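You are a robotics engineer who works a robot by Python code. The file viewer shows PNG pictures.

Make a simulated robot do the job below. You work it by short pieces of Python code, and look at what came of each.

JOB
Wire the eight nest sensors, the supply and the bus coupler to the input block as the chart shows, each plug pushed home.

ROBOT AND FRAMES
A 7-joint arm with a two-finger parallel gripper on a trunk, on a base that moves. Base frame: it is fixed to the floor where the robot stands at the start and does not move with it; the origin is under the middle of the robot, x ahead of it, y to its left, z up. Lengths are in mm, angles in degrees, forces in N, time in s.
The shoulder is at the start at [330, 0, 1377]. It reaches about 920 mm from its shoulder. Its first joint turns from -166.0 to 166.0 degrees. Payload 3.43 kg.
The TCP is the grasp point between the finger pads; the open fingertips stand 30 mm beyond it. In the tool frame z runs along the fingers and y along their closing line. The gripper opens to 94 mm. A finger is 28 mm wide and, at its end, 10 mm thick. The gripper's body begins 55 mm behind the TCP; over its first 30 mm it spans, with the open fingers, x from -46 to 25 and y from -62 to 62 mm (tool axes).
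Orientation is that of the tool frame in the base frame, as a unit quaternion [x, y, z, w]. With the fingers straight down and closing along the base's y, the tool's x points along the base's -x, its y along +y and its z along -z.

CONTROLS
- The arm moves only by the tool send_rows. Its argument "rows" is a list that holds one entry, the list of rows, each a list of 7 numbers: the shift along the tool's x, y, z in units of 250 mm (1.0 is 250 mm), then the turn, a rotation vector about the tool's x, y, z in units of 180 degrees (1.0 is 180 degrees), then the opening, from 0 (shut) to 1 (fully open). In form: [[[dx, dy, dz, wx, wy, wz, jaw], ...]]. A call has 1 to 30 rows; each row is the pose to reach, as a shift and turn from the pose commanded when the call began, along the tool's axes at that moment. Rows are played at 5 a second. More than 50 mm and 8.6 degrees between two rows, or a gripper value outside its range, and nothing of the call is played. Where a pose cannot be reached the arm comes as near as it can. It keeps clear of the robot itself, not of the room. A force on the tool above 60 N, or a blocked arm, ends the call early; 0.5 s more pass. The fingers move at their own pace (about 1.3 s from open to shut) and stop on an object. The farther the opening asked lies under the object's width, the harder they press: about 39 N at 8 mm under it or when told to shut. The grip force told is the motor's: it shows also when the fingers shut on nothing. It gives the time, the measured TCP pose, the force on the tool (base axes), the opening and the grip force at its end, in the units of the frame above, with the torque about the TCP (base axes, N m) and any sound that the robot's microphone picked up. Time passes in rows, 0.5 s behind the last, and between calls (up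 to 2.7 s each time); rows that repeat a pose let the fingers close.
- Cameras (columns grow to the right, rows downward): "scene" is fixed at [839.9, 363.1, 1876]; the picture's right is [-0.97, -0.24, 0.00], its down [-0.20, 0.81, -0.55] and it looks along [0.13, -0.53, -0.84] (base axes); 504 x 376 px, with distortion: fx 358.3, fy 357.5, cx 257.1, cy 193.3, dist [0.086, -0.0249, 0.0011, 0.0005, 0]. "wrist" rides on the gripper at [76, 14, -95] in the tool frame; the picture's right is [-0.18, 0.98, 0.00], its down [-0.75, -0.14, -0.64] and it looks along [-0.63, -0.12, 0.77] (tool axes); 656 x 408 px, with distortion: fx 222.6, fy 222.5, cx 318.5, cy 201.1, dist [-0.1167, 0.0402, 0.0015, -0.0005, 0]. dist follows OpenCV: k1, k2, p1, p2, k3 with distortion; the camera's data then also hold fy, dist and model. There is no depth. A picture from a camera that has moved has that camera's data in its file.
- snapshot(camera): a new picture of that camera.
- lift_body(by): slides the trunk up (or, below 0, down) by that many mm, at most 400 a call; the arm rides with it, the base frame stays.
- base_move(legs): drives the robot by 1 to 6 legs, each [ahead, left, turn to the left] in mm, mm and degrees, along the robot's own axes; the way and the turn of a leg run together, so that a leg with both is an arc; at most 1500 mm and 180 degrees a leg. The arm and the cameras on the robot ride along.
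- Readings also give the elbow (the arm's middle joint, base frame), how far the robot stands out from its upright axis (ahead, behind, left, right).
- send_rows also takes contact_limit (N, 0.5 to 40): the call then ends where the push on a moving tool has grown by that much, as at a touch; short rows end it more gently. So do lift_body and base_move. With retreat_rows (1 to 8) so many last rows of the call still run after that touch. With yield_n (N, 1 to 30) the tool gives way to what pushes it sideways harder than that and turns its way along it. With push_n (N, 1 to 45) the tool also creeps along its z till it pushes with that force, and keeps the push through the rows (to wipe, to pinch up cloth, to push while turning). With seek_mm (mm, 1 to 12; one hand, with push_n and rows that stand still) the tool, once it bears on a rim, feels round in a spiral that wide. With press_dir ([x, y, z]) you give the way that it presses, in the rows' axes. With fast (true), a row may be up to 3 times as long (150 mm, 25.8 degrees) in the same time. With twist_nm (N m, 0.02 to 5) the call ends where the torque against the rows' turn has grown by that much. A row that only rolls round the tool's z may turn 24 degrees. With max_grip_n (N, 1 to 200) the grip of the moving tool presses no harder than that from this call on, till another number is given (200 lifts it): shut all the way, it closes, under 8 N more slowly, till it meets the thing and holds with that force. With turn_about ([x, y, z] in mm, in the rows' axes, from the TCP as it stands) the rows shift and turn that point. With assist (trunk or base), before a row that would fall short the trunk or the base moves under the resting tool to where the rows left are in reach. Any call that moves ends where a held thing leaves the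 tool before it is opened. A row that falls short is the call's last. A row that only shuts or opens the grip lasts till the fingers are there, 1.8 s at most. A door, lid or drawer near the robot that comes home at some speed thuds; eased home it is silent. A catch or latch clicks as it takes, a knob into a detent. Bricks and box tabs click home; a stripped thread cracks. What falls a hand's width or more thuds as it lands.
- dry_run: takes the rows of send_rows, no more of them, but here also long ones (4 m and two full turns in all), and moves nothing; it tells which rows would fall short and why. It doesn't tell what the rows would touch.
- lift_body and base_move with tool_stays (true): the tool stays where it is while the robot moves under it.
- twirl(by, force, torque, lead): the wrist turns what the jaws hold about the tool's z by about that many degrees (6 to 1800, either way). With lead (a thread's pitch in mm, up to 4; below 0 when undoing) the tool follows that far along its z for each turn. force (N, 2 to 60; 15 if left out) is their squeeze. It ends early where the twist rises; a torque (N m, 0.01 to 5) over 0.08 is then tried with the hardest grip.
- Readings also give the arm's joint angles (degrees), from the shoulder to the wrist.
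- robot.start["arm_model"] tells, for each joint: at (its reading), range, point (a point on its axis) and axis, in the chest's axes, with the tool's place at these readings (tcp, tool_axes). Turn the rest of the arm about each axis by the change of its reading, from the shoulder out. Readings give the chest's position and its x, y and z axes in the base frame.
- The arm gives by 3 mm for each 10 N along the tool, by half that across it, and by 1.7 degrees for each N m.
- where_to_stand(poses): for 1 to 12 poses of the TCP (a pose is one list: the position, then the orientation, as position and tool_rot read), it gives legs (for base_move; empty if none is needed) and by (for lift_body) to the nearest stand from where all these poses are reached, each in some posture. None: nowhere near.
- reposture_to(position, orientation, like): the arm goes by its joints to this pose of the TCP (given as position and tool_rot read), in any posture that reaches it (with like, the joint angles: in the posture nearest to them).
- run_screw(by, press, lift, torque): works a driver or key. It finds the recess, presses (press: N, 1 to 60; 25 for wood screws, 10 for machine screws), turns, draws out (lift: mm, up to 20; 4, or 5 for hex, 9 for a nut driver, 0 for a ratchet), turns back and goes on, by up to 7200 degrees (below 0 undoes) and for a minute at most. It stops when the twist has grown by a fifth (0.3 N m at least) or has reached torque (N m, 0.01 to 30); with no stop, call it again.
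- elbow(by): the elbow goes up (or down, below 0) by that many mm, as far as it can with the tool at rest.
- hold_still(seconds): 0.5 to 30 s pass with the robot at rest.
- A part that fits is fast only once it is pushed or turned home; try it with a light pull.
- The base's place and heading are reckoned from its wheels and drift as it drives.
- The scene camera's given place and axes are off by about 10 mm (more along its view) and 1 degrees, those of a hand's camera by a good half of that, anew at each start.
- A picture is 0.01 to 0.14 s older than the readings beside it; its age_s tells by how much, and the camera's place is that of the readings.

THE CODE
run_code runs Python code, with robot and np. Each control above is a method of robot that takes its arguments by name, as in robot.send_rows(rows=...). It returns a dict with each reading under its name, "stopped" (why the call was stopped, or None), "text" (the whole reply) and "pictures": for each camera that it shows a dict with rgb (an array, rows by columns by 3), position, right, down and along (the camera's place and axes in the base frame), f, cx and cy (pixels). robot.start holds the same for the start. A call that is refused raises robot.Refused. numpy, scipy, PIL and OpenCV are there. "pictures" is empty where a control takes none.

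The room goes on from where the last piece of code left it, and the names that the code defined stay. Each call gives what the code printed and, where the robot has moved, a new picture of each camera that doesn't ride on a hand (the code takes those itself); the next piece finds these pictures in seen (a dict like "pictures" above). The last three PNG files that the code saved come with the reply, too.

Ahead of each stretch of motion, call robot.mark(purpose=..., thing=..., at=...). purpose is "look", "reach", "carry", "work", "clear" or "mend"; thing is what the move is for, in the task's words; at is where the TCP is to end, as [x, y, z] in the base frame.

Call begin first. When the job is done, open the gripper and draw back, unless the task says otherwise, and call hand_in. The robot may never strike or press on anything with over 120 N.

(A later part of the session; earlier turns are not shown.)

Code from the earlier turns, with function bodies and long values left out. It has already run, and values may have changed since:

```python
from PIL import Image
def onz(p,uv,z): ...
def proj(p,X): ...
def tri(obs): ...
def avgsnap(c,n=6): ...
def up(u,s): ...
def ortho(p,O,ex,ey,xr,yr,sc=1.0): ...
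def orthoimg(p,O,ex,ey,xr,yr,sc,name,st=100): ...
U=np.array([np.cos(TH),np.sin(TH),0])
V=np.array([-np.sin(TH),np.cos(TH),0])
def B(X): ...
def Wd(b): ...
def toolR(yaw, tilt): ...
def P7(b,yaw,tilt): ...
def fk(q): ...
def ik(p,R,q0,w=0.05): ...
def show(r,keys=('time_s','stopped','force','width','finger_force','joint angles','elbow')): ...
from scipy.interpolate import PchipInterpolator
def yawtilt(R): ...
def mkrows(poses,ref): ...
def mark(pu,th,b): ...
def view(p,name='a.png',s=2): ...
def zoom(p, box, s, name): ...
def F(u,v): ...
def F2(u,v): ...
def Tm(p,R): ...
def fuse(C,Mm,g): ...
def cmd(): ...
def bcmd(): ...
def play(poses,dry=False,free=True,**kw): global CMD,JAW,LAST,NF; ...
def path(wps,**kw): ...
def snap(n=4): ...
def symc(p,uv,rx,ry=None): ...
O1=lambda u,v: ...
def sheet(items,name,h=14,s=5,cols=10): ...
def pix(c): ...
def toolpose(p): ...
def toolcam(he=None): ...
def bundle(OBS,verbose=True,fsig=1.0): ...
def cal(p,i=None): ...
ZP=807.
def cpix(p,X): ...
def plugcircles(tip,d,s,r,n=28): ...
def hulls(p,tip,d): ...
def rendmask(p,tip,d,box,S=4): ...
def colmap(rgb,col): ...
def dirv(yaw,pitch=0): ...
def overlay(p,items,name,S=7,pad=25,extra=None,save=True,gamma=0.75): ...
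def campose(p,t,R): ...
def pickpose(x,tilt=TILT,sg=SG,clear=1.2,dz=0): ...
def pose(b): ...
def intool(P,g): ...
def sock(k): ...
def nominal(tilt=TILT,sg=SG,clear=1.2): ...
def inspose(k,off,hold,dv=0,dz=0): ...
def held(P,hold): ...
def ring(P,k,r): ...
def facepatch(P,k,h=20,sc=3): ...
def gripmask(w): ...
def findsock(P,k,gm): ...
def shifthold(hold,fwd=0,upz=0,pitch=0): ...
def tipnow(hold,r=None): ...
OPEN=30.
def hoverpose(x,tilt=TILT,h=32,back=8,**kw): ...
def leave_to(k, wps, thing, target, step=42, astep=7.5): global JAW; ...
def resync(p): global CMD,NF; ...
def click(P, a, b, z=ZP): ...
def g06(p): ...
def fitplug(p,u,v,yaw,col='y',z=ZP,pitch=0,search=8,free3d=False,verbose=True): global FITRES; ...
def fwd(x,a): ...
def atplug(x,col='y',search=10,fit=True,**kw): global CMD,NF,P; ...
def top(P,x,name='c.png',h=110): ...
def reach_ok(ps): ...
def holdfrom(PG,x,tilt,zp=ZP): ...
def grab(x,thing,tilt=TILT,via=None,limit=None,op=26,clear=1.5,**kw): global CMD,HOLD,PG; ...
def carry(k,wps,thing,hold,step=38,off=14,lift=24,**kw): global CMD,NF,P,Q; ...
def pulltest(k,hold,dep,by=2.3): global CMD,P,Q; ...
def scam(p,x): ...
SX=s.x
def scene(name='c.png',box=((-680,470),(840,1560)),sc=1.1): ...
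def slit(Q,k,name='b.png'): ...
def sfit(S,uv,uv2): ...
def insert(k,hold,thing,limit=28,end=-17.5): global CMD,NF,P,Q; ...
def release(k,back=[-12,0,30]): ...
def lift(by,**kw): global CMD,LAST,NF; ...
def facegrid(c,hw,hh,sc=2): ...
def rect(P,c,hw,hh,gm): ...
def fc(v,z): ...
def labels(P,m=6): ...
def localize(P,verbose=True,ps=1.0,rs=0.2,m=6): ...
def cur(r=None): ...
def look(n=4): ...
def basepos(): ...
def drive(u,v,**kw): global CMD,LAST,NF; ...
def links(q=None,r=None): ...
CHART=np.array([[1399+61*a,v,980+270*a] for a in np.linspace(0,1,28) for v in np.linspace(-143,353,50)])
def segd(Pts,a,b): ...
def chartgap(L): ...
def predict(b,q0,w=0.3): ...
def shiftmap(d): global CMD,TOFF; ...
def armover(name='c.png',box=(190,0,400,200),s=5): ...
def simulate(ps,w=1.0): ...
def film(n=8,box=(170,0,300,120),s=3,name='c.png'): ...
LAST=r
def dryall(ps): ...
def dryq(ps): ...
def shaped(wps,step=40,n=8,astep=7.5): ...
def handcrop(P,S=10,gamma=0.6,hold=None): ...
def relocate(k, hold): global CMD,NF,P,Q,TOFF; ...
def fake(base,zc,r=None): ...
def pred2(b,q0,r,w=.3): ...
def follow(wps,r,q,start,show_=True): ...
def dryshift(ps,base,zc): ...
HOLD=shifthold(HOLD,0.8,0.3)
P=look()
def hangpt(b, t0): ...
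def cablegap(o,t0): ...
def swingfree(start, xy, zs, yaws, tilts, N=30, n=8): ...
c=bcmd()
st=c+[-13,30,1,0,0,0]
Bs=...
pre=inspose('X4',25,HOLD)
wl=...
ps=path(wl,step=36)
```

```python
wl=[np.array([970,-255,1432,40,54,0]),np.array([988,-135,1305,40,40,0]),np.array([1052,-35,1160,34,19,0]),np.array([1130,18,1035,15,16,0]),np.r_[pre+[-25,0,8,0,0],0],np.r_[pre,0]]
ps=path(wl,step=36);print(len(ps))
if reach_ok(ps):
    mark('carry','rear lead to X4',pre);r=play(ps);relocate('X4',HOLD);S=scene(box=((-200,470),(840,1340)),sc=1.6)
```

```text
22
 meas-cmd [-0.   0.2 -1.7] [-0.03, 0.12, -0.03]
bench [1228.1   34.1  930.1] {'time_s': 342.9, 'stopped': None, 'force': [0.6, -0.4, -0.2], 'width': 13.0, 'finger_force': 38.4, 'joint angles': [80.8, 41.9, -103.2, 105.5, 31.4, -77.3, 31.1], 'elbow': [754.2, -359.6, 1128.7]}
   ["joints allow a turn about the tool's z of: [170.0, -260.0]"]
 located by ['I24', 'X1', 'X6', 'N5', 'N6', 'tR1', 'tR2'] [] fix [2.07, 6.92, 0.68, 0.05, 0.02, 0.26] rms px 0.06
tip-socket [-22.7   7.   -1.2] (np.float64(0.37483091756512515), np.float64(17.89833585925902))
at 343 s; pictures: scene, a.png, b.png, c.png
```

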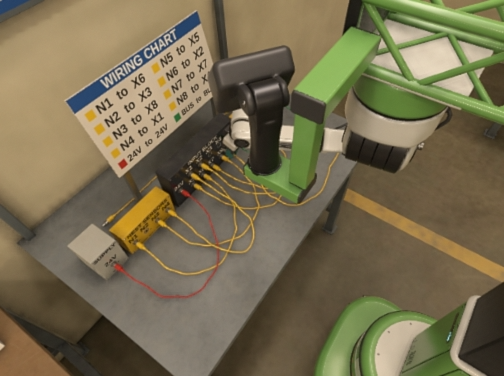

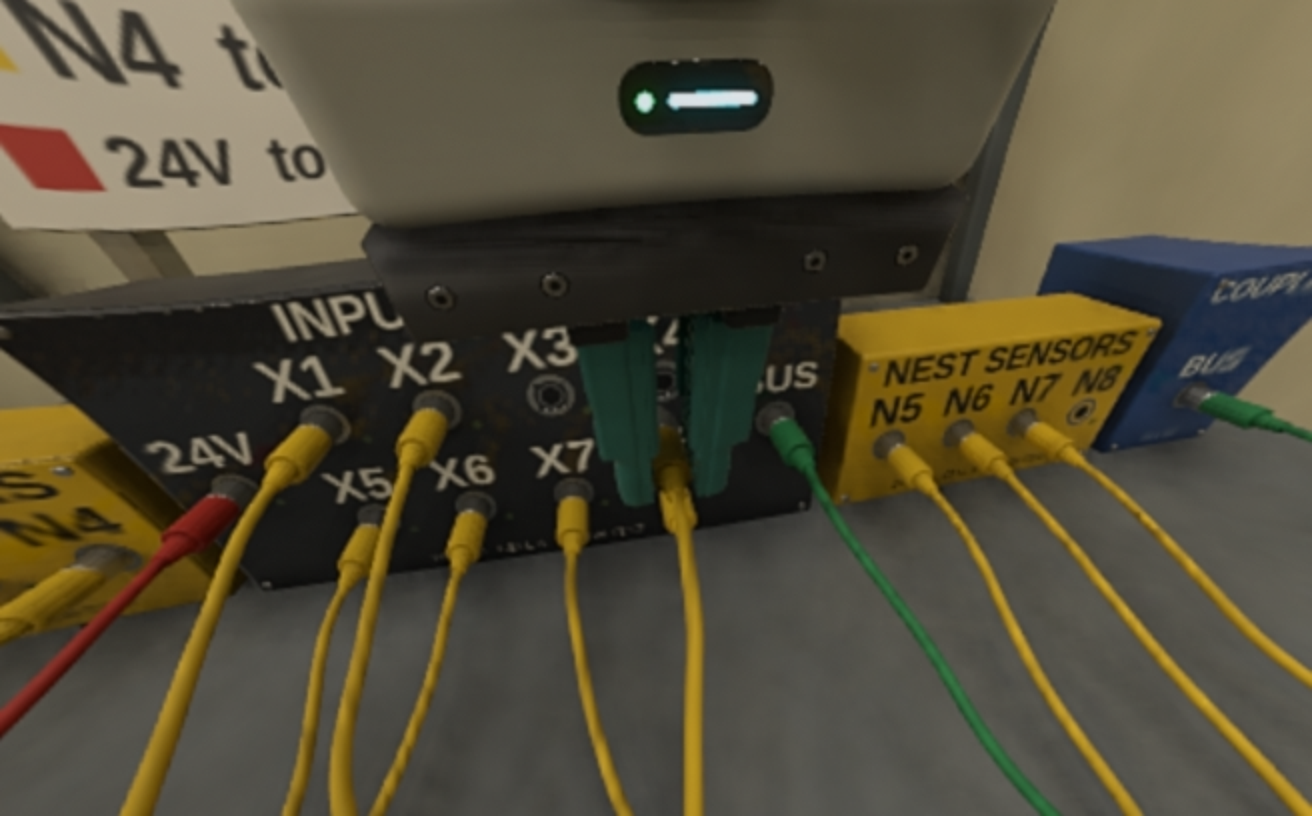

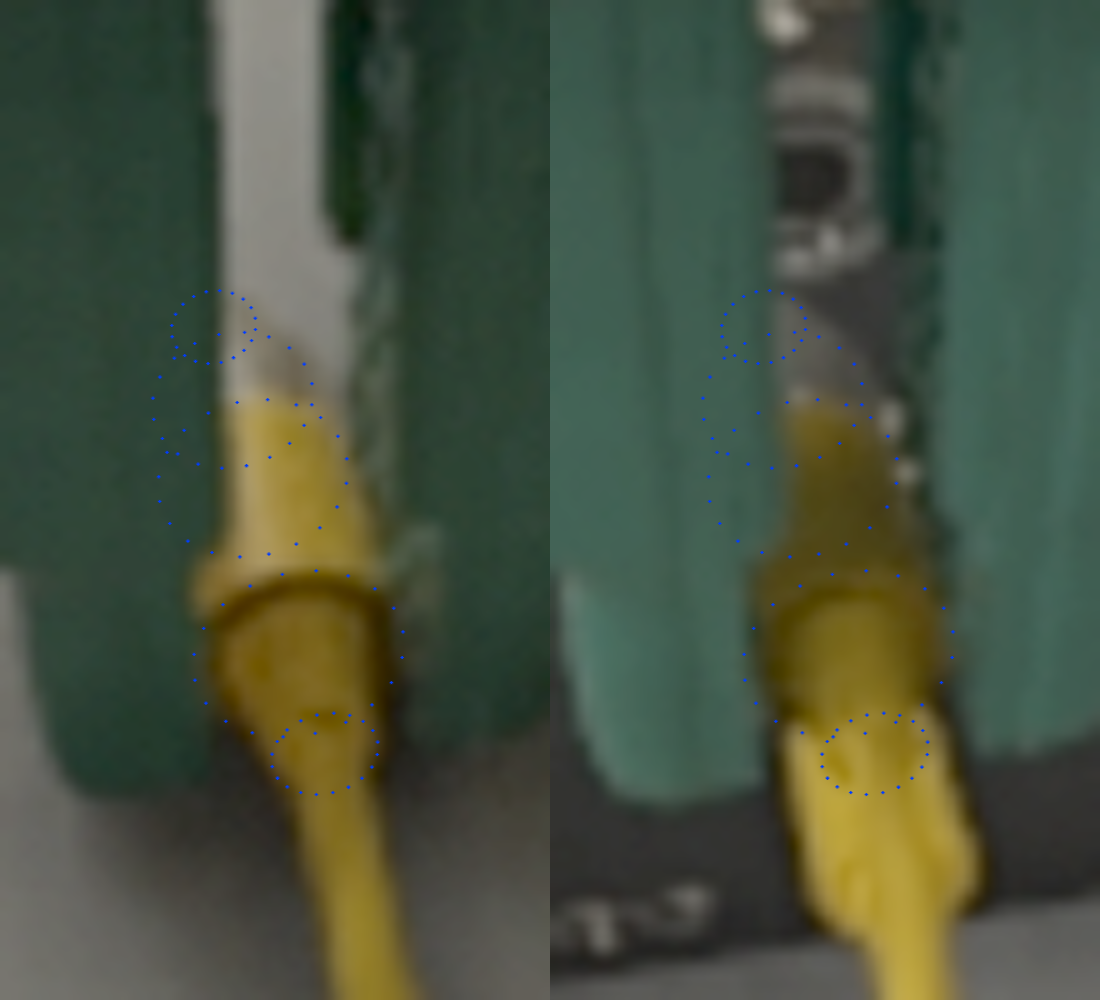

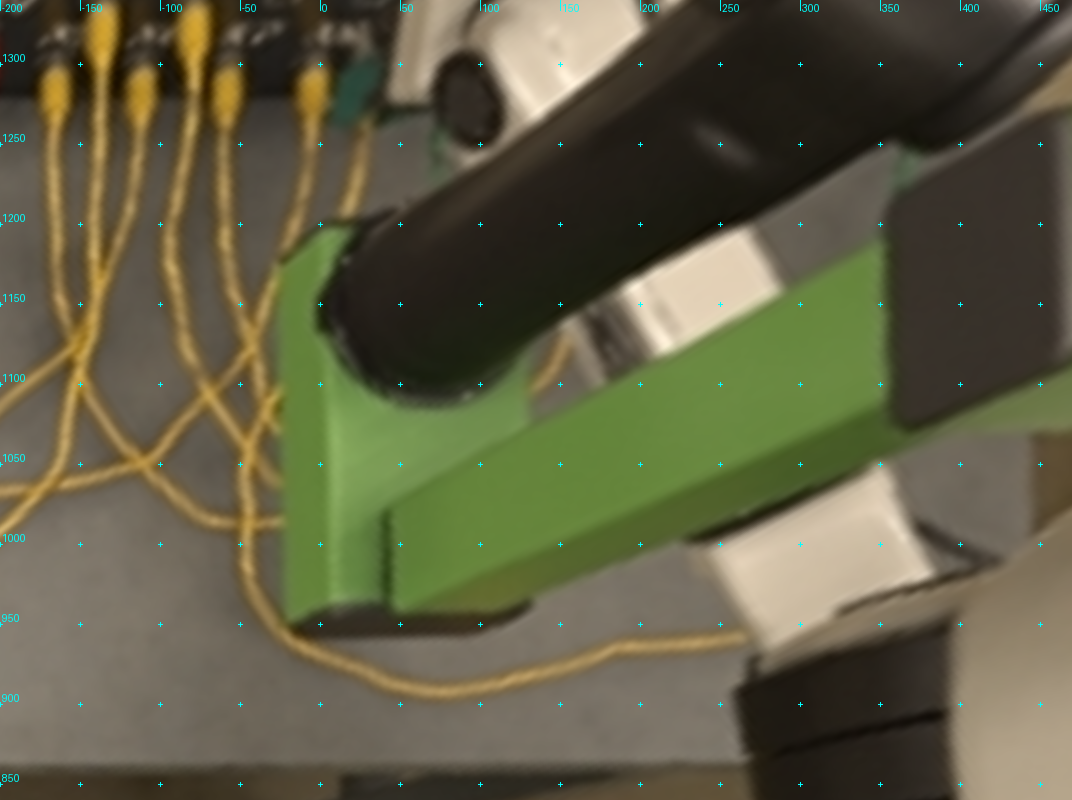

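```python
print(bcmd(),len(P['socks']))
assert abs(B(cmd()[0]+cmd()[1]@HOLD[0])[1]-sock('X4')[1]-7)<1
ok=insert('X4',HOLD,'plug of rear lead')
print(ok,bcmd())
```

```text
[1215.5   33.3  931.4    0.4   17.9    0. ] 7
 meas-cmd [-1.1  0.6  0.2] [-0.05, -0.48, 0.33]
bench [1245.    27.5  931.7] {'time_s': 343.7, 'stopped': None, 'force': [-0.3, 0.7, -0.4], 'width': 13.0, 'finger_force': 39.1, 'joint angles': [77.9, 42.7, -100.6, 102.6, 32.4, -76.0, 30.4], 'elbow': [767.4, -365.9, 1131.3]}
   ["joints allow a turn about the tool's z of: [170.0, -260.0]"]
 located by ['I24', 'X1', 'X2', 'X6', 'X7', 'N5', 'N6', 'N7', 'tR1', 'tR2', 'tR3', 'tI1'] ['X3'] fix [-0.14, -0.4, -0.41, -0.03, 0.0, -0.07] rms px 0.08
near [-5.8  0.   0.9]
 meas-cmd [-5.9  0.8  1.5] [-0.03, 1.05, -0.22]
bench [1262.7   27.6  933. ] {'time_s': 345.4, 'stopped': None, 'force': [-19.6, 7.3, 3.4], 'width': 13.0, 'finger_force': 39.3, 'joint angles': [72.5, 44.8, -97.7, 98.4, 35.4, -75.9, 31.5], 'elbow': [792.8, -375.9, 1139.6]}
   ["joints allow a turn about the tool's z of: [170.0, -250.0]", 'heard: snap']
pushed: snap True force [-20.9  -0.5   3.4] tip [12.  -0.  -0.3] 13
 meas-cmd [ 3.  -0.2  0.1] [0.06, 0.01, -0.23]
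bench [1263.7   26.6  931.4] {'time_s': 346.0, 'stopped': None, 'force': [2.6, -2.1, 0.6], 'width': 13.0, 'finger_force': 39.2, 'joint angles': [73.6, 44.2, -98.3, 99.1, 34.3, -75.2, 31.4], 'elbow': [786.3, -373.5, 1138.5]}
   ["joints allow a turn about the tool's z of: [170.0, -260.0]"]
pulled: force [ 3.2 -1.   0.6] tip [12.  -0.  -0.2]
True [1247.8   26.5  932.3    0.2   18.1    0. ]
at 346 s; pictures: scene
```

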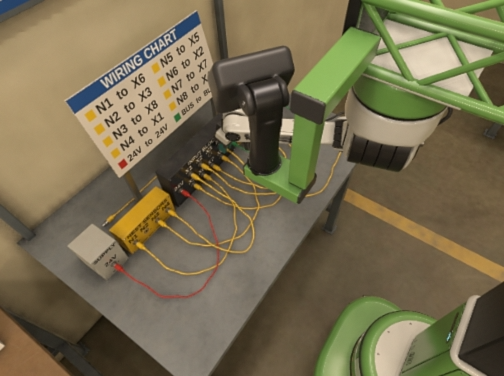

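```python
S=scam(avgsnap('scene',6),SX);orthoimg(S,[0,0,ZP],-V,U,(100,450),(850,1100),3,'c.png',50)
x=np.array([946,-300,-86.]);h=hoverpose(x,22,h=60,back=15);print(h)
c=bcmd();c[5]=OPEN
wps=[np.array([1190,10,990,-8,20,OPEN]),np.array([1080,-120,985,-45,22,28]),np.r_[h+[18,35,35,10,0],26],np.r_[h,26]]
ps=path([c+[-12,0,30,0,0,0]]+wps,step=42,start=c);print(len(ps),dryq(ps))
```

```text
[ 944.4 -277.8  894.3  -86.    22. ]
14 OK
at 346 s; pictures: scene, c.png
```

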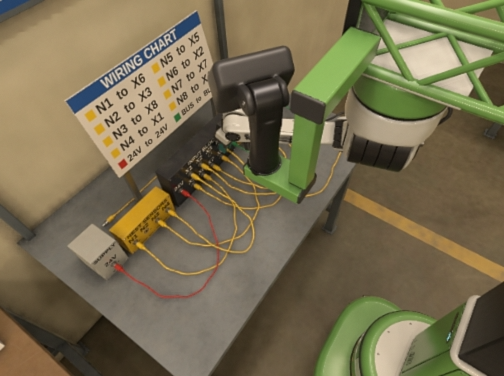

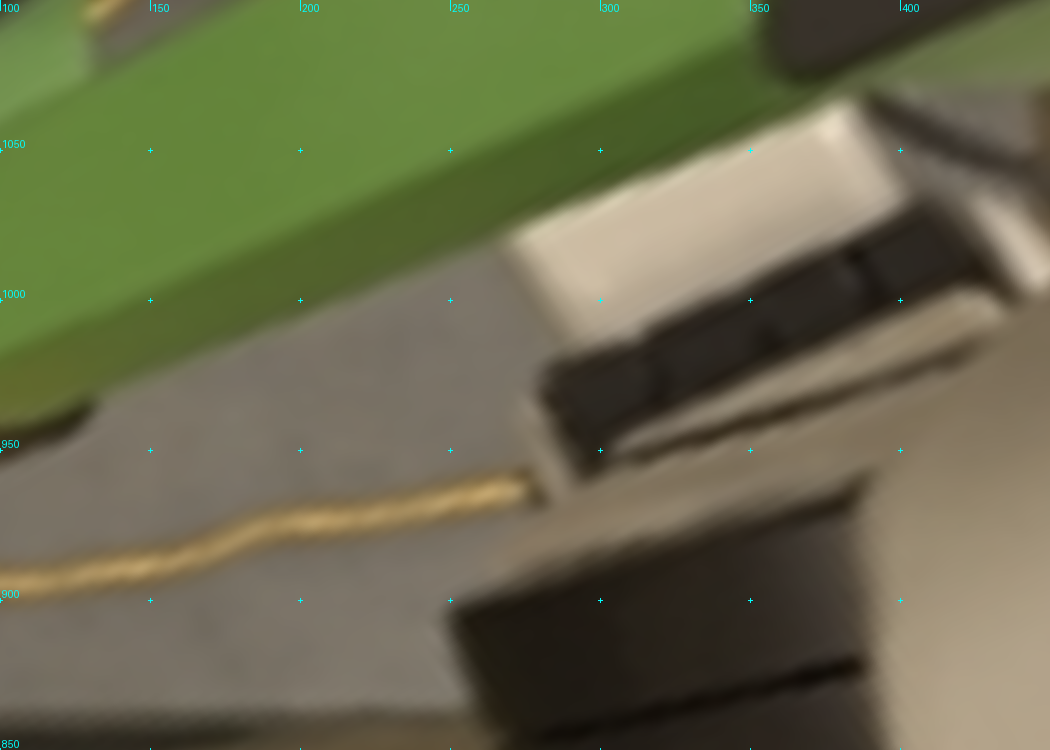

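```python
x=np.array([942,-305,-82.]);h=hoverpose(x,22,h=55,back=15)
wps=[np.array([1190,10,990,-8,20,OPEN]),np.array([1080,-120,985,-45,22,28]),np.r_[h+[18,35,35,10,0],26],np.r_[h,26]]
r=leave_to('X4',wps,'free plug of the X4 lead',pickpose(x,22))
x=atplug(x,'y',search=30)
```

```text
meas-cmd [ 1.8 -0.2 -0.9] [0.08, -0.1, -0.22]
bench [1262.5   26.6  930.4] {'time_s': 347.0, 'stopped': None, 'force': [0.1, -0.2, -0.4], 'width': 30.3, 'finger_force': 0.0, 'joint angles': [73.9, 44.0, -98.5, 99.3, 34.1, -75.2, 31.4], 'elbow': [782.2, -372.7, 1140.0]}
   ['mean force: [1.54, -1.09, 0.14]', "joints allow a turn about the tool's z of: [170.0, -260.0]"]
 meas-cmd [-2.4  2.   2.2] [0.09, 0.02, -0.31]
bench [ 947.1 -278.3  890.5] {'time_s': 350.3, 'stopped': None, 'force': [-0.9, -0.3, 0.0], 'width': 25.6, 'finger_force': 0.1, 'joint angles': [128.9, 34.6, -104.4, 98.3, 14.0, -78.5, 63.5], 'elbow': [608.6, -251.5, 1096.7]}
   ["joints allow a turn about the tool's z of: [130.0, -290.0]"]
plug [ 945.8 -302.4  -76.7] res 0.0304
at 350 s; pictures: scene, a.png, b.png
```

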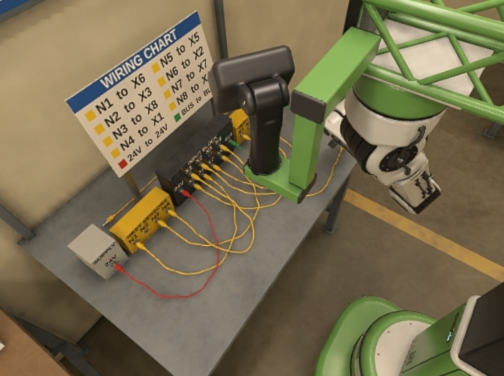

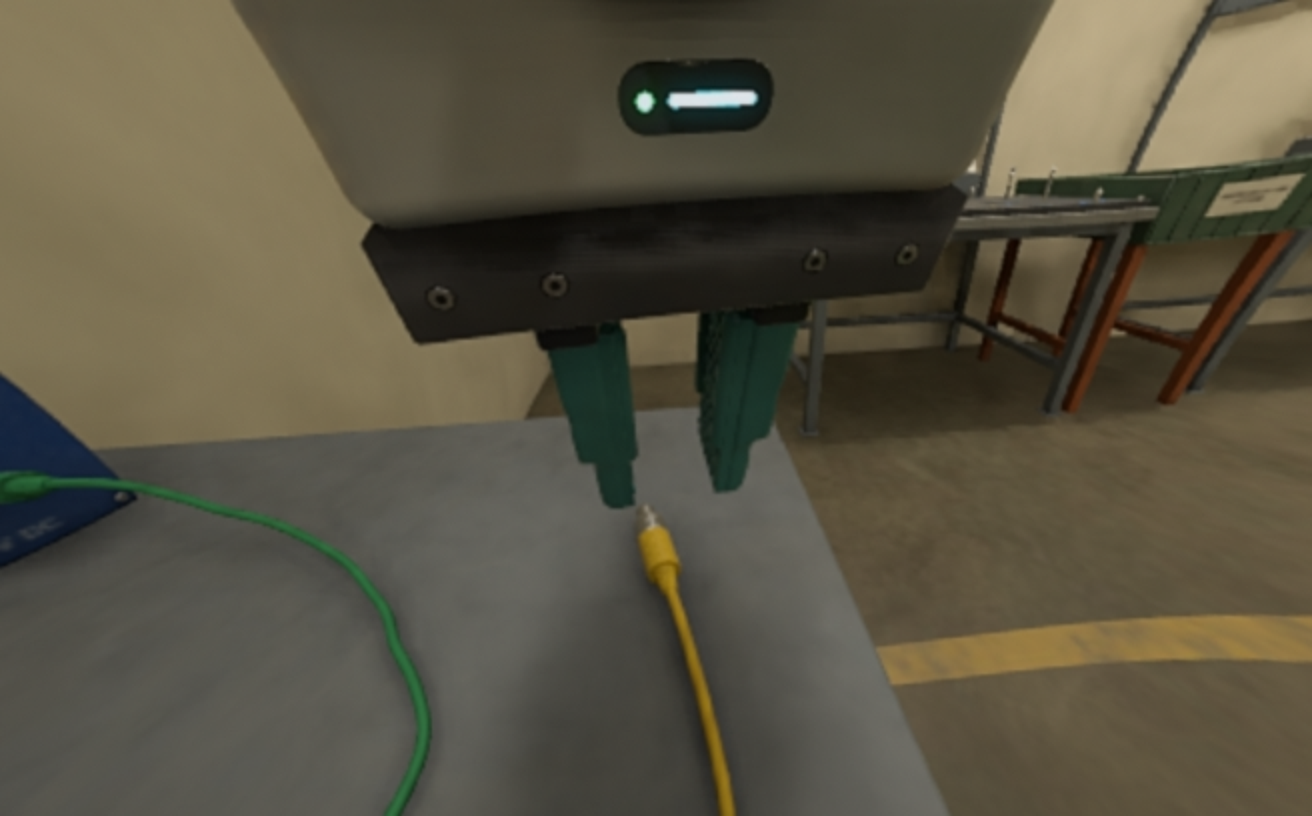

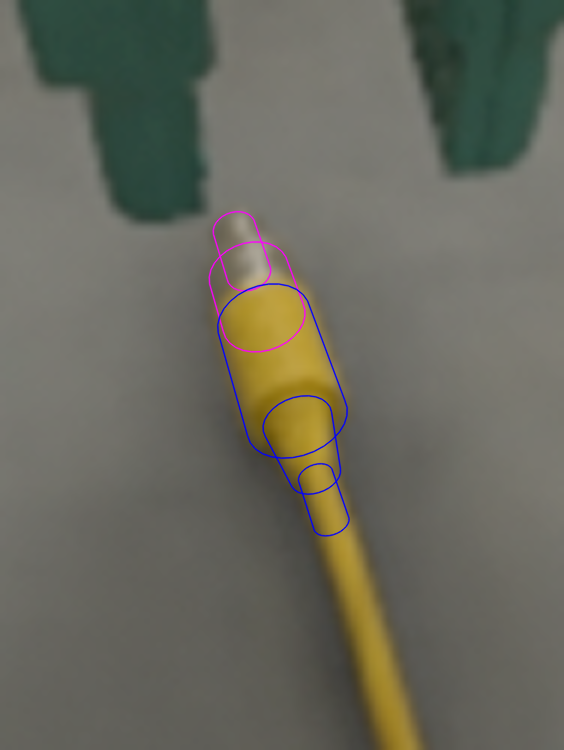

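```python
ok=grab(x,'free plug of the X4 lead',tilt=22,limit=10);print(ok)
if ok:
    wps=[np.array([985,-320,890,-60,22,0]),np.array([1080,-305,905,-28,22,0]),np.array([1165,-256,888,-4,22,0])]
    ok=carry('N8',wps,'free plug of the X4 lead',HOLD)
```

```text
meas-cmd [1.5 1.3 0.1] [0.05, 0.2, -0.05]
bench [ 956.1 -291.4  833.7] {'time_s': 354.3, 'stopped': None, 'force': [0.4, 0.5, 4.1], 'width': 13.5, 'finger_force': 38.6, 'joint angles': [123.7, 34.7, -104.3, 85.8, 15.0, -66.4, 59.9], 'elbow': [623.1, -266.7, 1099.7]}
   ["joints allow a turn about the tool's z of: [140.0, -280.0]"]
hold vs nominal: fwd 0.0 up -0.3 tilt 21.9
True
 meas-cmd [ 3.2  0.5 -0.2] [-0.03, 0.06, -0.15]
bench [1243.4 -246.6  871.4] {'time_s': 357.6, 'stopped': None, 'force': [-0.1, -0.3, 0.0], 'width': 13.5, 'finger_force': 39.4, 'joint angles': [73.7, 56.8, -96.3, 57.9, 67.2, -46.7, -9.3], 'elbow': [781.5, -425.8, 1201.6]}
   ["joints allow a turn about the tool's z of: [200.0, -160.0]"]
 located by ['N5', 'N6', 'CBUS', 'tR1'] [] fix [-0.39, 0.29, -0.11, -0.03, -0.0, -0.02] rms px 0.07
tip-socket [-12.    0.5  -0.8] force [ 0.  -0.3  0. ]
at 358 s; pictures: scene, a.png, b.png
```

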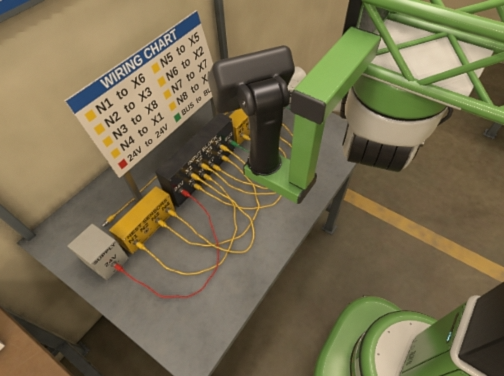

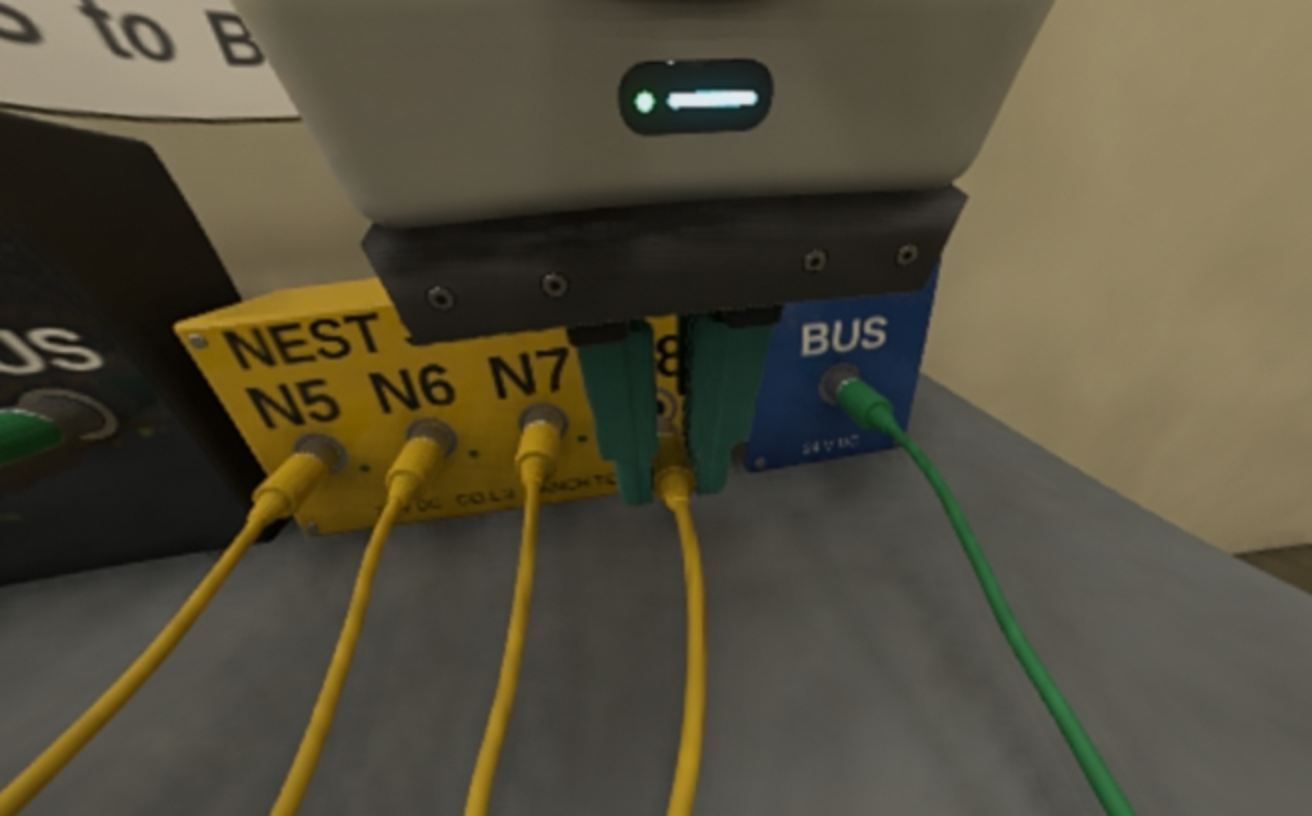

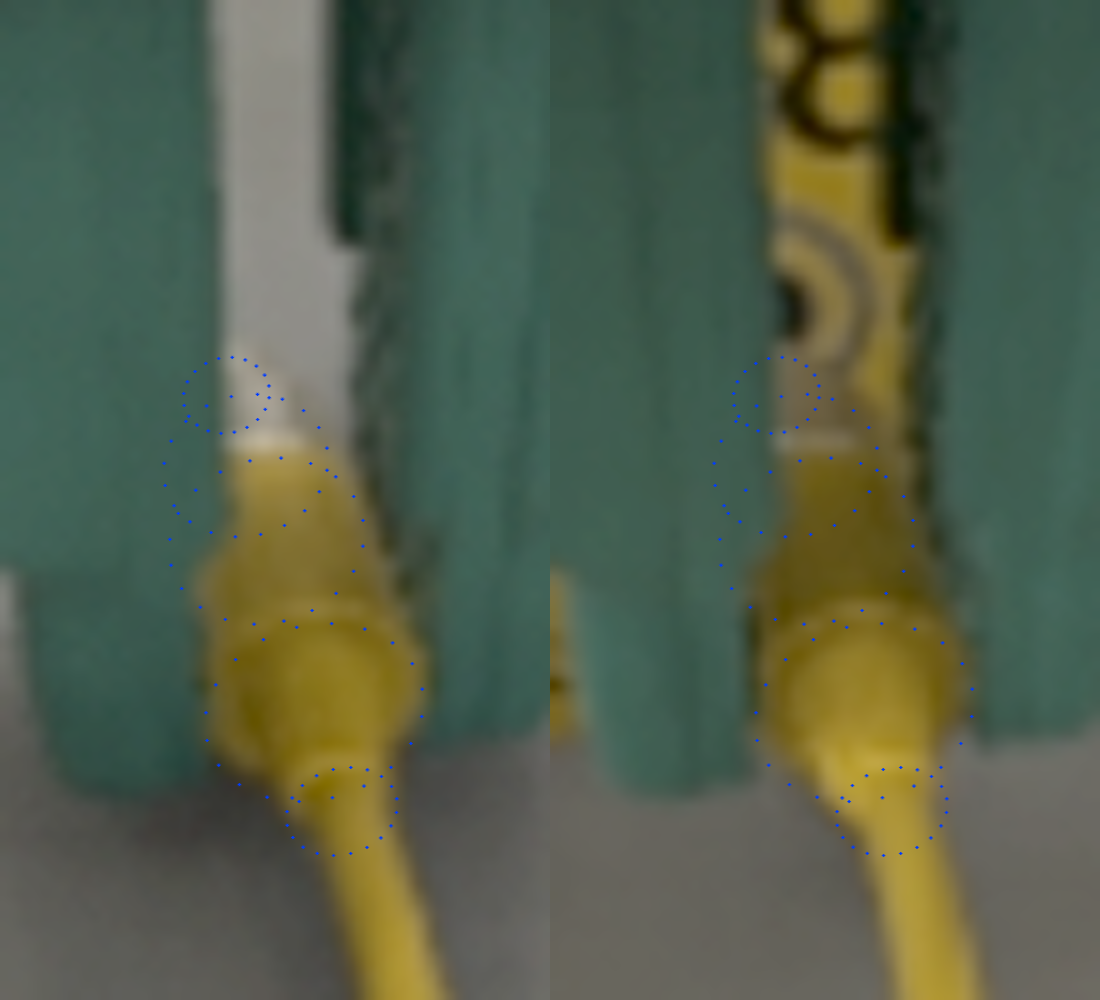

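```python
HOLD=shifthold(HOLD,0.1,1.2)
ok=insert('N8',HOLD,'free plug of the X4 lead')
print(ok,bcmd())
```

```text
meas-cmd [-4.4 -0.7 -0. ] [0.41, 0.65, 0.67]
bench [1267.2 -247.9  870.4] {'time_s': 359.7, 'stopped': None, 'force': [-12.5, 13.3, 8.3], 'width': 13.5, 'finger_force': 39.1, 'joint angles': [65.5, 57.9, -92.6, 47.1, 73.4, -46.4, -15.8], 'elbow': [824.0, -426.6, 1208.2]}
   ["joints allow a turn about the tool's z of: [200.0, -160.0]", 'heard: snap']
pushed: snap True force [-16.5   7.7   8.3] tip [12.   0.4 -0.3] 4
 meas-cmd [ 3.  -0.7 -0.2] [0.05, -0.24, 0.35]
bench [1266.7 -247.7  870. ] {'time_s': 360.1, 'stopped': None, 'force': [3.7, -1.1, 1.6], 'width': 13.5, 'finger_force': 39.1, 'joint angles': [67.2, 58.2, -94.8, 49.6, 72.8, -44.9, -13.8], 'elbow': [816.8, -426.1, 1209.8]}
   ["joints allow a turn about the tool's z of: [200.0, -160.0]"]
pulled: force [3.8 0.3 1.6] tip [11.9  0.5 -0.1]
True [1252.9 -247.2  871.2    0.2   21.9    0. ]
at 360 s; pictures: scene
```

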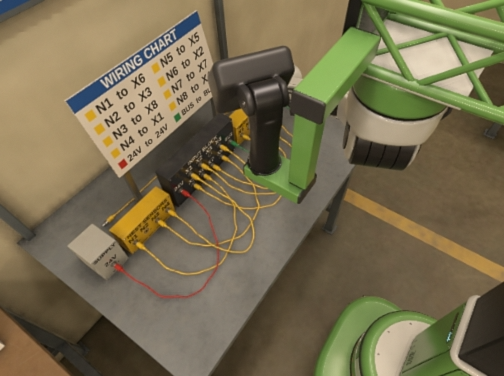

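```python
T1=-10;SG1=39
x1=np.array([1437.8,434.8,94.]);pk=pickpose(x1,T1,sg=SG1,clear=1.5);print(pk)
def boxpts(b):
    R=toolR(b[3],b[4]);p=Wd(b[:3]);c0=np.array([76,14,-95.]);ax=np.array([[-.18,.98,0],[-.75,-.14,-.64],[-.63,-.12,.77]])
    g=np.array([[i,j,k] for i in np.linspace(-21,21,7) for j in np.linspace(-21,21,7) for k in np.linspace(-23,2,4)])
    return np.array([B(p+R@(c0+a@ax)) for a in g])
def boxd(X,lo,hi): return np.linalg.norm(np.maximum(np.maximum(np.array(lo)-X,X-np.array(hi)),0),axis=1).min()
def bodypts(b):
    R=toolR(b[3],b[4]);p=Wd(b[:3]);return np.array([B(p+R@np.array([i,j,k])) for i in np.linspace(-46,25,6) for j in (-42,0,42) for k in np.linspace(-55,-130,8)])
def gaps(b):
    X=boxpts(b);Y=bodypts(b)
    return dict(post=round(boxd(X,(1402,309,800),(1425,331,1000))),chart=round(np.linalg.norm(X[:,None]-CHART[None],axis=2).min()),supply=round(boxd(Y,(1283,501,800),(1381,587,932))))
print(gaps(pk),gaps(pk+[10,32,36,0,0]),gaps(pk+[4,14,18,0,0]))
tip=np.array([-SG1*np.cos(np.radians(T1)),0,27.5+SG1*np.sin(np.radians(T1))]);H1=(tip,np.array([-np.cos(np.radians(T1)),0,np.sin(np.radians(T1))]))
preN2=inspose('N2',20,H1);print(preN2)
c=bcmd();q0=np.array(LAST['joint angles']);p0=basepos()[0];print(p0)
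for base in ((520,380),(540,420),(560,460),(590,470)):
    d=np.r_[np.array(base)-p0,0];arr=np.array([1335,470,1035,30,5,28.]);hand=arr-np.r_[d,0,0,0]
    o=follow([np.array([1215,-235,960,0,20,30]),np.array([1190,-50,1030,15,12,30]),hand],LAST,q0,c,False);q1=o[-1][1]
    r=fake(base,1408);q,e=pred2(arr,q1,r);print(base,'hand before drive',hand)
    wa=[np.array([1430,505,1000,70,-4,28]),np.r_[pk+[14,45,75,0,0],26],np.r_[pk+[8,30,36,0,0],26],np.r_[pk,26]]
    o=follow(wa,r,q,arr);L=o[-1][4];print('    forearm',round(segd(CHART,L['fore'],L['side'])-42),dryshift(path(wa,start=arr),base,1408))
    we=[np.r_[pk+[20,40,25,0,0],0],np.array([1495,540,960,76,0,0]),np.array([1500,562,1080,52,20,0]),np.array([1492,568,1230,34,45,0]),np.array([1482,564,1370,30,66,0]),np.array([1476,555,1458,30,72,0]),np.array([1475,470,1474,30,72,0])]
    o=follow(we,r,o[-1][1],np.r_[pk,0]);print('   ',dryshift(path(wa+we,start=arr),base,1408))
    wc=[np.array([1425,445,1610,36,70,0]),np.array([1290,390,1642,52,62,0]),np.array([1200,270,1638,60,52,0]),np.array([1120,80,1600,52,40,0]),np.array([1010,-70,1510,42,30,0]),np.array([968,-111,1452,40,28,0])]
    o=follow(wc,r,o[-1][1],we[-1]);print('   ',cablegap(o,T1),dryshift(path(wa+we+wc,start=arr,step=60),base,1408))
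    wl=[np.array([975,-45,1432,40,26,0]),np.array([1035,70,1290,36,10,0]),np.array([1115,210,1100,25,-8,0]),np.array([1180,360,945,8,-10,0]),np.r_[preN2+[-20,-4,6,0,0],0],np.r_[preN2,0]]
    o=follow(wl,r,o[-1][1],wc[-1]);print('   ',dryshift(path(wc[-2:]+wl,start=wc[-3]),base,1408))
```

```text
[1437.8  434.5  828.6   94.   -10. ]
{'post': 15, 'chart': 29, 'supply': 12} {'post': 48, 'chart': 31, 'supply': 21} {'post': 29, 'chart': 22, 'supply': 15}
[1228.   408.4  872.1    0.2  -10. ]
[411.8 164.1]
(520, 380) hand before drive [1226.8  254.1 1035.    30.     5.    28. ]
 end [1438.  435.  829.   94.  -10.] [  14.   58. -104.   46.   65.  -65.  -48.] err 0.0 min gap 57.0 elbow [1161.  356. 1203.] side [1389.  514. 1022.]
    forearm 97 OK
 end [1475.  470. 1474.   30.   72.] [ 43.  72. -59. 117.  45. -66.  35.] err 0.1 min gap 72.8 elbow [1142.  174. 1312.] side [1270.  413. 1502.]
    OK
 end [ 968. -111. 1452.   40.   28.] [ 123.   99.  -59.   86.  126. -109.  -59.] err 0.0 min gap 244.1 elbow [ 690.   60. 1486.] side [ 910. -116. 1659.]
    [188  88] OK
 end [1228.  408.  872.    0.  -10.] [  56.   57. -120.  106.   58.  -80.   64.] err 3.3 min gap 79.8 elbow [1054.  163. 1190.] side [1206.  437. 1084.]
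    [ 969.  -74. 1190.   31.   -1.](row 18: joint 4 at its end (1 is at the shoulder); short by 21.0 mm a
(540, 420) hand before drive [1206.8  214.1 1035.    30.     5.    28. ]
 end [1438.  435.  829.   94.  -10.] [  25.   58. -108.   58.   61.  -66.  -44.] err 0.0 min gap 58.8 elbow [1168.  338. 1202.] side [1386.  511. 1023.]
    forearm 91 OK
 end [1475.  470. 1474.   30.   72.] [ 49.  71. -58. 121.  49. -65.  33.] err 0.0 min gap 75.2 elbow [1135.  183. 1309.] side [1270.  414. 1504.]
    OK
 end [ 968. -111. 1452.   40.   28.] [ 120.  102.  -63.   74.  125. -111.  -68.] err 0.0 min gap 244.1 elbow [ 726.   96. 1501.] side [ 919. -120. 1661.]
    [184  88] OK
 end [1228.  408.  872.    0.  -10.] [  64.   57. -122.  109.   56.  -81.   60.] err 0.0 min gap 80.2 elbow [1038.  177. 1188.] side [1208.  441. 1084.]
    OK
(560, 460) hand before drive [1186.8  174.1 1035.    30.     5.    28. ]
 end [1438.  435.  829.   94.  -10.] [  33.   58. -112.   66.   58.  -67.  -44.] err 0.0 min gap 59.3 elbow [1171.  333. 1202.] side [1386.  511. 1023.]
    forearm 90 OK
 end [1475.  470. 1474.   30.   72.] [ 56.  71. -58. 125.  54. -64.  31.] err 0.0 min gap 75.8 elbow [1124.  194. 1308.] side [1270.  416. 1506.]
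    OK
 end [ 968. -111. 1452.   40.   28.] [ 116.  105.  -69.   59.  124. -113.  -79.] err 0.1 min gap 244.1 elbow [ 778.  130. 1520.] side [ 930. -128. 1663.]
    [182  88] OK
 end [1228.  408.  872.    0.  -10.] [  72.   57. -125.  112.   54.  -82.   55.] err 0.0 min gap 80.9 elbow [1019.  196. 1187.] side [1211.  445. 1083.]
    OK
(590, 470) hand before drive [1156.8  164.1 1035.    30.     5.    28. ]
 end [1438.  435.  829.   94.  -10.] [  40.   59. -116.   75.   55.  -68.  -39.] err 0.0 min gap 61.9 elbow [1184.  311. 1202.] side [1383.  507. 1023.]
    forearm 82 OK
 end [1475.  470. 1474.   30.   72.] [ 61.  71. -58. 130.  56. -64.  33.] err 0.0 min gap 78.3 elbow [1132.  186. 1308.] side [1270.  414. 1504.]
    OK
 end [ 968. -111. 1452.   40.   28.] [ 116.  107.  -74.   53.  125. -114.  -86.] err 0.1 min gap 244.1 elbow [ 808.  143. 1530.] side [ 935. -132. 1663.]
    [181  88] OK
 end [1228.  408.  872.    0.  -10.] [  78.   56. -128.  116.   50.  -83.   55.] err 0.0 min gap 81.0 elbow [1017.  197. 1182.] side [1211.  446. 1083.]
    OK
at 360 s; pictures: scene
```

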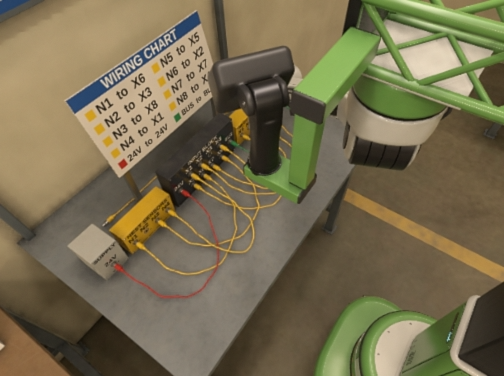

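```python
hand=np.array([1205,215,1035,30,5,28.])
wps=[np.array([1205,-225,965,2,20,30]),np.array([1185,-50,1030,15,12,30]),hand]
c=bcmd();c[5]=OPEN
assert reach_ok(path([c+[-12,0,30,0,0,0]]+wps,step=42,start=c))
r=leave_to('N8',wps,'last lead, for N2 to X3',pk)
r=drive(538,414)
P=look();view(P);print(bcmd(),links())
xx,g=fitplug(P,1442,440,88,'y',search=16);overlay(P,[g],'b.png',pad=45,S=6)
```

```text
meas-cmd [ 3.1 -0.8 -0.2] [0.14, -0.22, 0.48]
bench [1266.9 -247.7  870. ] {'time_s': 361.9, 'stopped': None, 'force': [0.0, -0.7, 0.7], 'width': 29.4, 'finger_force': 0.0, 'joint angles': [67.0, 58.1, -94.6, 49.3, 73.0, -44.9, -14.1], 'elbow': [816.8, -426.1, 1209.8]}
   ['mean force: [0.52, 0.19, 0.44]', "joints allow a turn about the tool's z of: [200.0, -160.0]"]
 meas-cmd [-1.  -0.1 -1.2] [-0.44, -0.05, 0.24]
bench [1218.2  215.5 1032.8] {'time_s': 365.4, 'stopped': None, 'force': [0.0, -0.3, 0.1], 'width': 27.4, 'finger_force': 0.1, 'joint angles': [52.9, 63.7, -101.9, 117.9, 58.0, -88.8, 38.3], 'elbow': [895.3, -422.5, 1238.3]}
   ["joints allow a turn about the tool's z of: [150.0, -230.0]"]
bench [1347.1  469.4 1033.5] {'time_s': 367.5, 'stopped': None, 'force': [0.0, -0.1, 0.4], 'width': 27.4, 'finger_force': 0.1, 'joint angles': [53.0, 63.7, -101.9, 117.9, 58.0, -88.7, 38.3], 'elbow': [1106.1, -233.7, 1235.1]}
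base (array([540. , 421.2]), np.float64(1.2255851611806037)) chest [ 887.1  431.  1409.1]
[1330.9  469.7 1034.5   30.1    4.9   28. ] {'elbow': array([1103.7,  192.2, 1239. ]), 'fore': array([1173.5,  278.5, 1225.7]), 'side': array([1256.1,  486.2, 1235.4]), 'wrist': array([1316. ,  462.2, 1239.3]), 'cap': array([1223.6,  499.2, 1233.3]), 'cap2': array([1348.4,  449.2, 1241.3]), 'tcp': array([1332.3,  470.3, 1035.1])}
plug [1437.6  440.4   88.7] res 0.0197
at 368 s; pictures: scene, a.png, b.png
```

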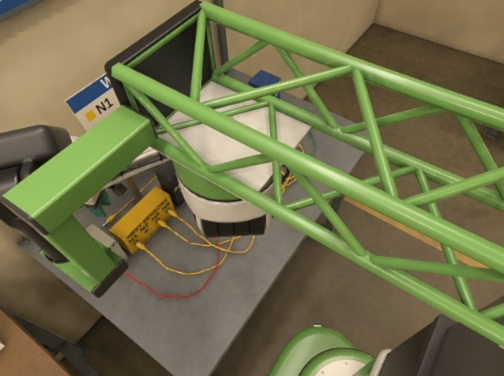

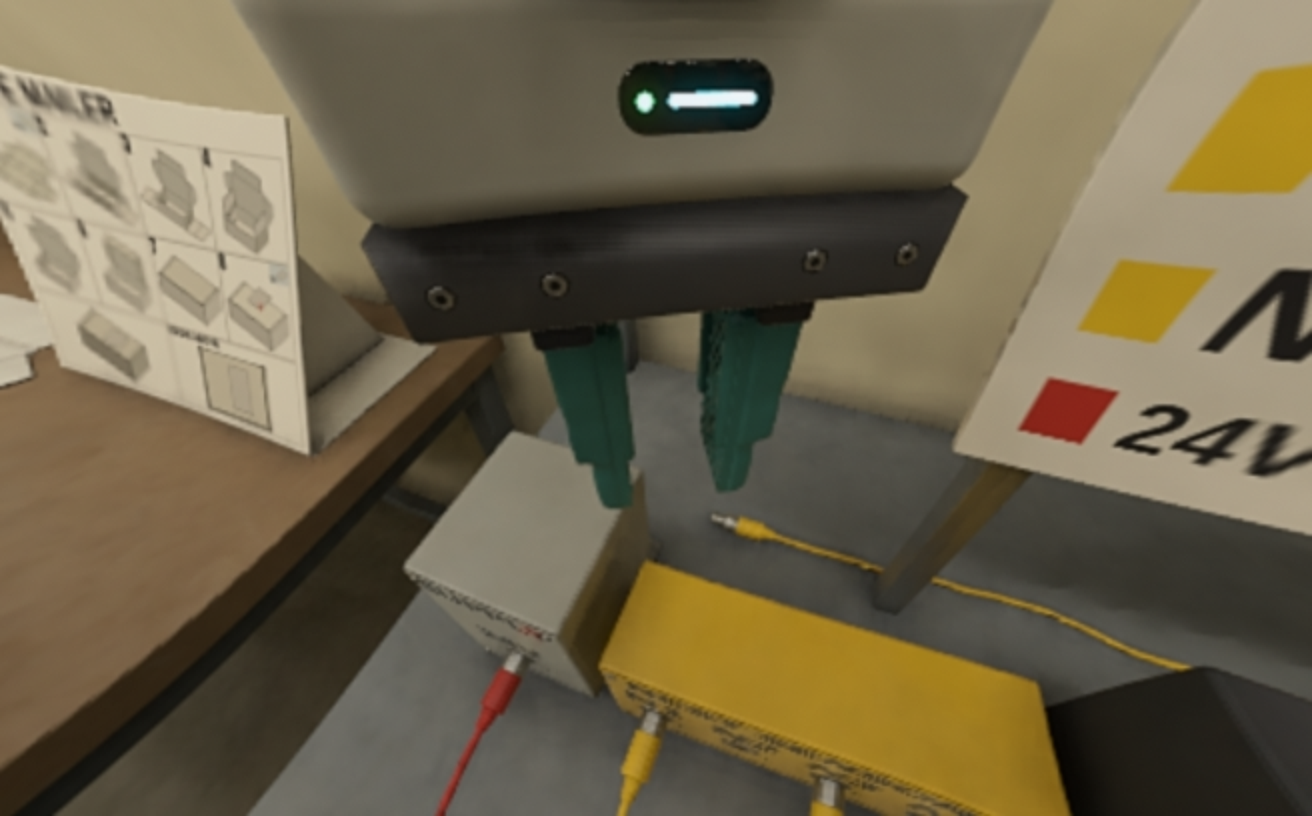

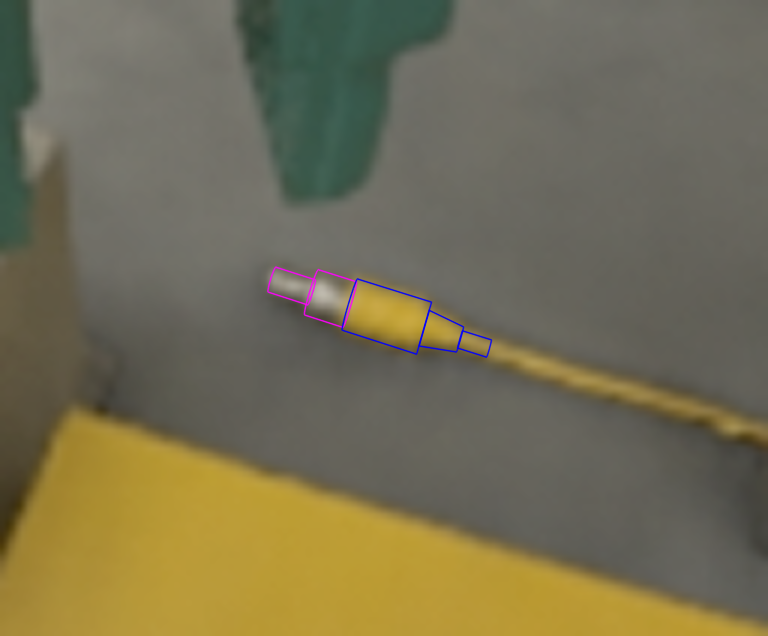

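```python
for nm,(a,b,z) in dict(post_back_left=(877,581,800),post_front_left=(875,606,800),post_front_right=(896,613,800),chart_corner=(955,452,980),sup_back_left=(515,432,930),sup_back_right=(645,472,930),sup_front_left=(405,567,930),sup_front_right=(558,632,930),y_front_left=(600,665,907),y_back_left=(648,560,907),y_back_right=(1035,682,907),blk=(1207,667,965)).items():
    print(nm,B(onz(P,F2(a,b),z)))
im=Image.open('a.png');im.crop((820,380,1120,660)).resize((1200,1120),Image.BICUBIC).save('c.png')
```

```text
post_back_left [1428.4  335.1  800. ]
post_front_left [1407.4  335.3  800. ]
post_front_right [1406.8  319.6  800. ]
chart_corner [1400.8  357.3  980. ]
sup_back_left [1378.9  590.1  930. ]
sup_back_right [1378.4  502.6  930. ]
sup_front_left [1282.3  591.4  930. ]
sup_front_right [1283.7  504.9  930. ]
y_front_left [1282.3  487.1  907. ]
y_back_left [1339.6  486.2  907. ]
y_back_right [1339.9  293.1  907. ]
blk [1340.2  274.1  965. ]
at 368 s; pictures: c.png
```

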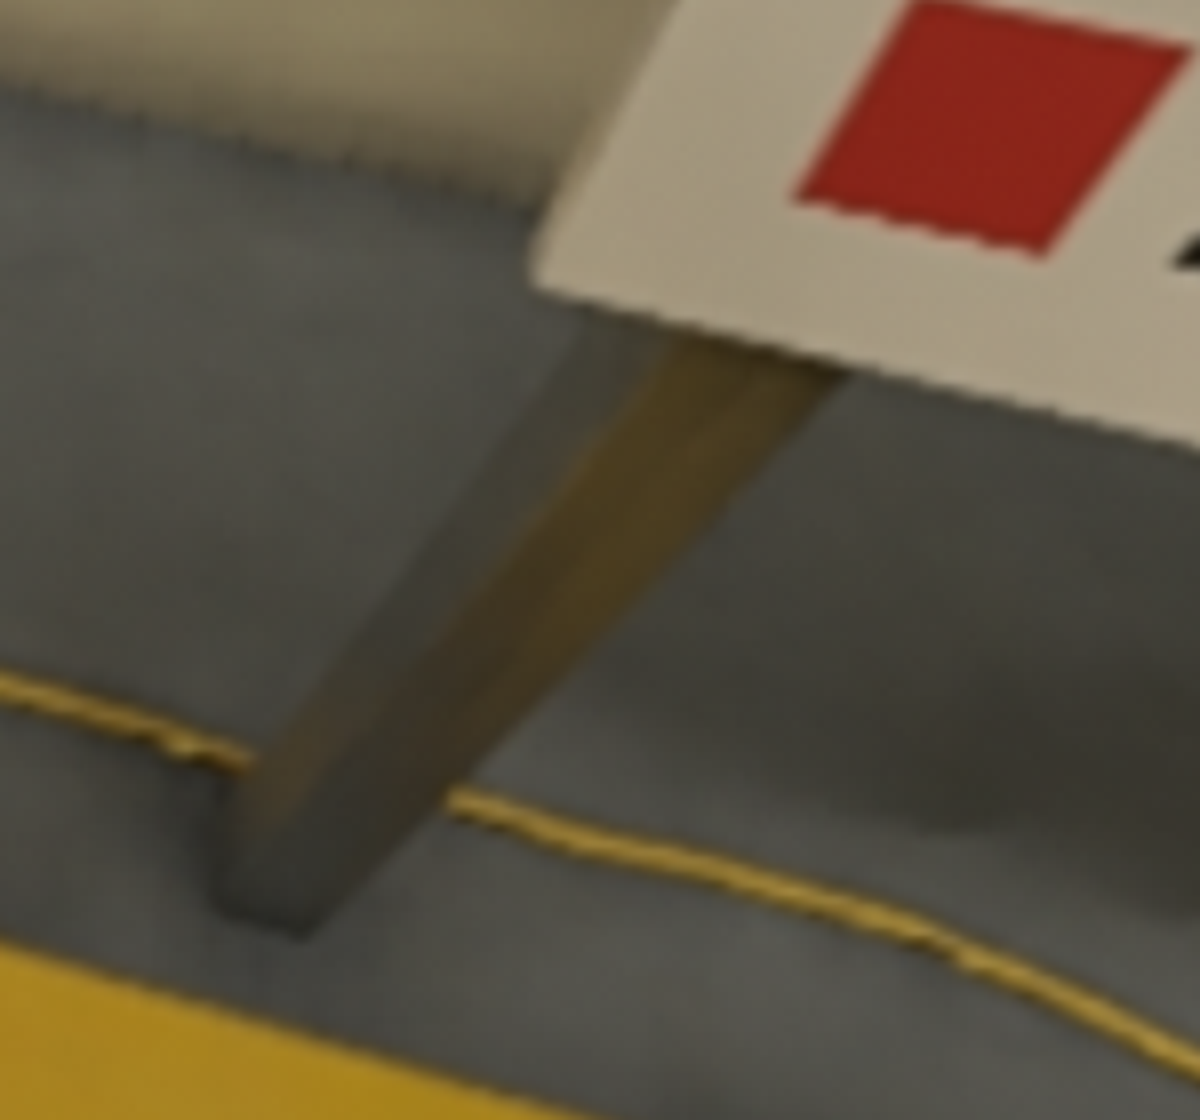

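```python
for (u,v) in ((1407.4,335.3),(1428.4,335.1)):
    a=proj(P,np.array([Wd([u,v,z]) for z in (800,880,960)]));print(np.round([(655-p[0])*2+.5 for p in a]),np.round([(407-p[1])*2+.5 for p in a]))
shiftmap([0,-4.5,0])
x=np.array([1437.6,436,88.7]);xg=x+[0,0,6];pk=pickpose(xg,T1,sg=SG1,clear=1.5);print(pk,gaps(pk))
wa=[np.array([1415,498,1005,66,-4,28]),np.r_[pk+[16,46,85,-2,0],26],np.r_[pk+[8,28,36,0,0],26]]
ps=path(wa,step=34);o=follow(wa,LAST,np.array(LAST['joint angles']),bcmd())
G=[gaps(np.r_[B(p),yawtilt(R)]) for p,R,w in ps];print({k:min(g[k] for g in G) for k in G[0]})
if reach_ok(ps) and min(min(g.values()) for g in G)>=15:
    mark('reach','last lead, for N2 to X3',pk);r=play(ps)
    x=atplug(x,'y',search=8);print(chartgap(links()),links())
```

```text
[875. 918. 981.] [606. 557. 480.]
[877. 918. 977.] [581. 528. 449.]
[1437.6  435.7  828.6   94.7  -10. ] {'post': 16, 'chart': 30, 'supply': 11}
 end [1446.  464.  865.   95.  -10.] [  23.   62. -108.   63.   63.  -70.  -41.] err 0.0 min gap 82.0 elbow [1182.  339. 1223.] side [1391.  537. 1059.]
{'post': 45, 'chart': 27, 'supply': 18}
 meas-cmd [-0.7 -2.1 -0.4] [0.12, 0.23, -0.03]
bench [1461.1  465.   863.2] {'time_s': 371.2, 'stopped': None, 'force': [0.2, -0.9, -0.2], 'width': 26.1, 'finger_force': 0.1, 'joint angles': [22.8, 62.5, -109.7, 63.0, 64.5, -69.0, -40.5], 'elbow': [1241.3, -125.0, 1223.8]}
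   ["joints allow a turn about the tool's z of: [230.0, -130.0]"]
plug [1438.7  435.9   89.1] res 0.0221
85.9 {'elbow': array([1184.5,  336.4, 1226.1]), 'fore': array([1267. ,  381.6, 1165.6]), 'side': array([1390.8,  534.5, 1059.1]), 'wrist': array([1443. ,  497.2, 1066.2]), 'cap': array([1362.5,  554.7, 1055.2]), 'cap2': array([1471.3,  476.9, 1070.1]), 'tcp': array([1445.6,  461.9,  864.3])}
at 371 s; pictures: scene, a.png, b.png
```

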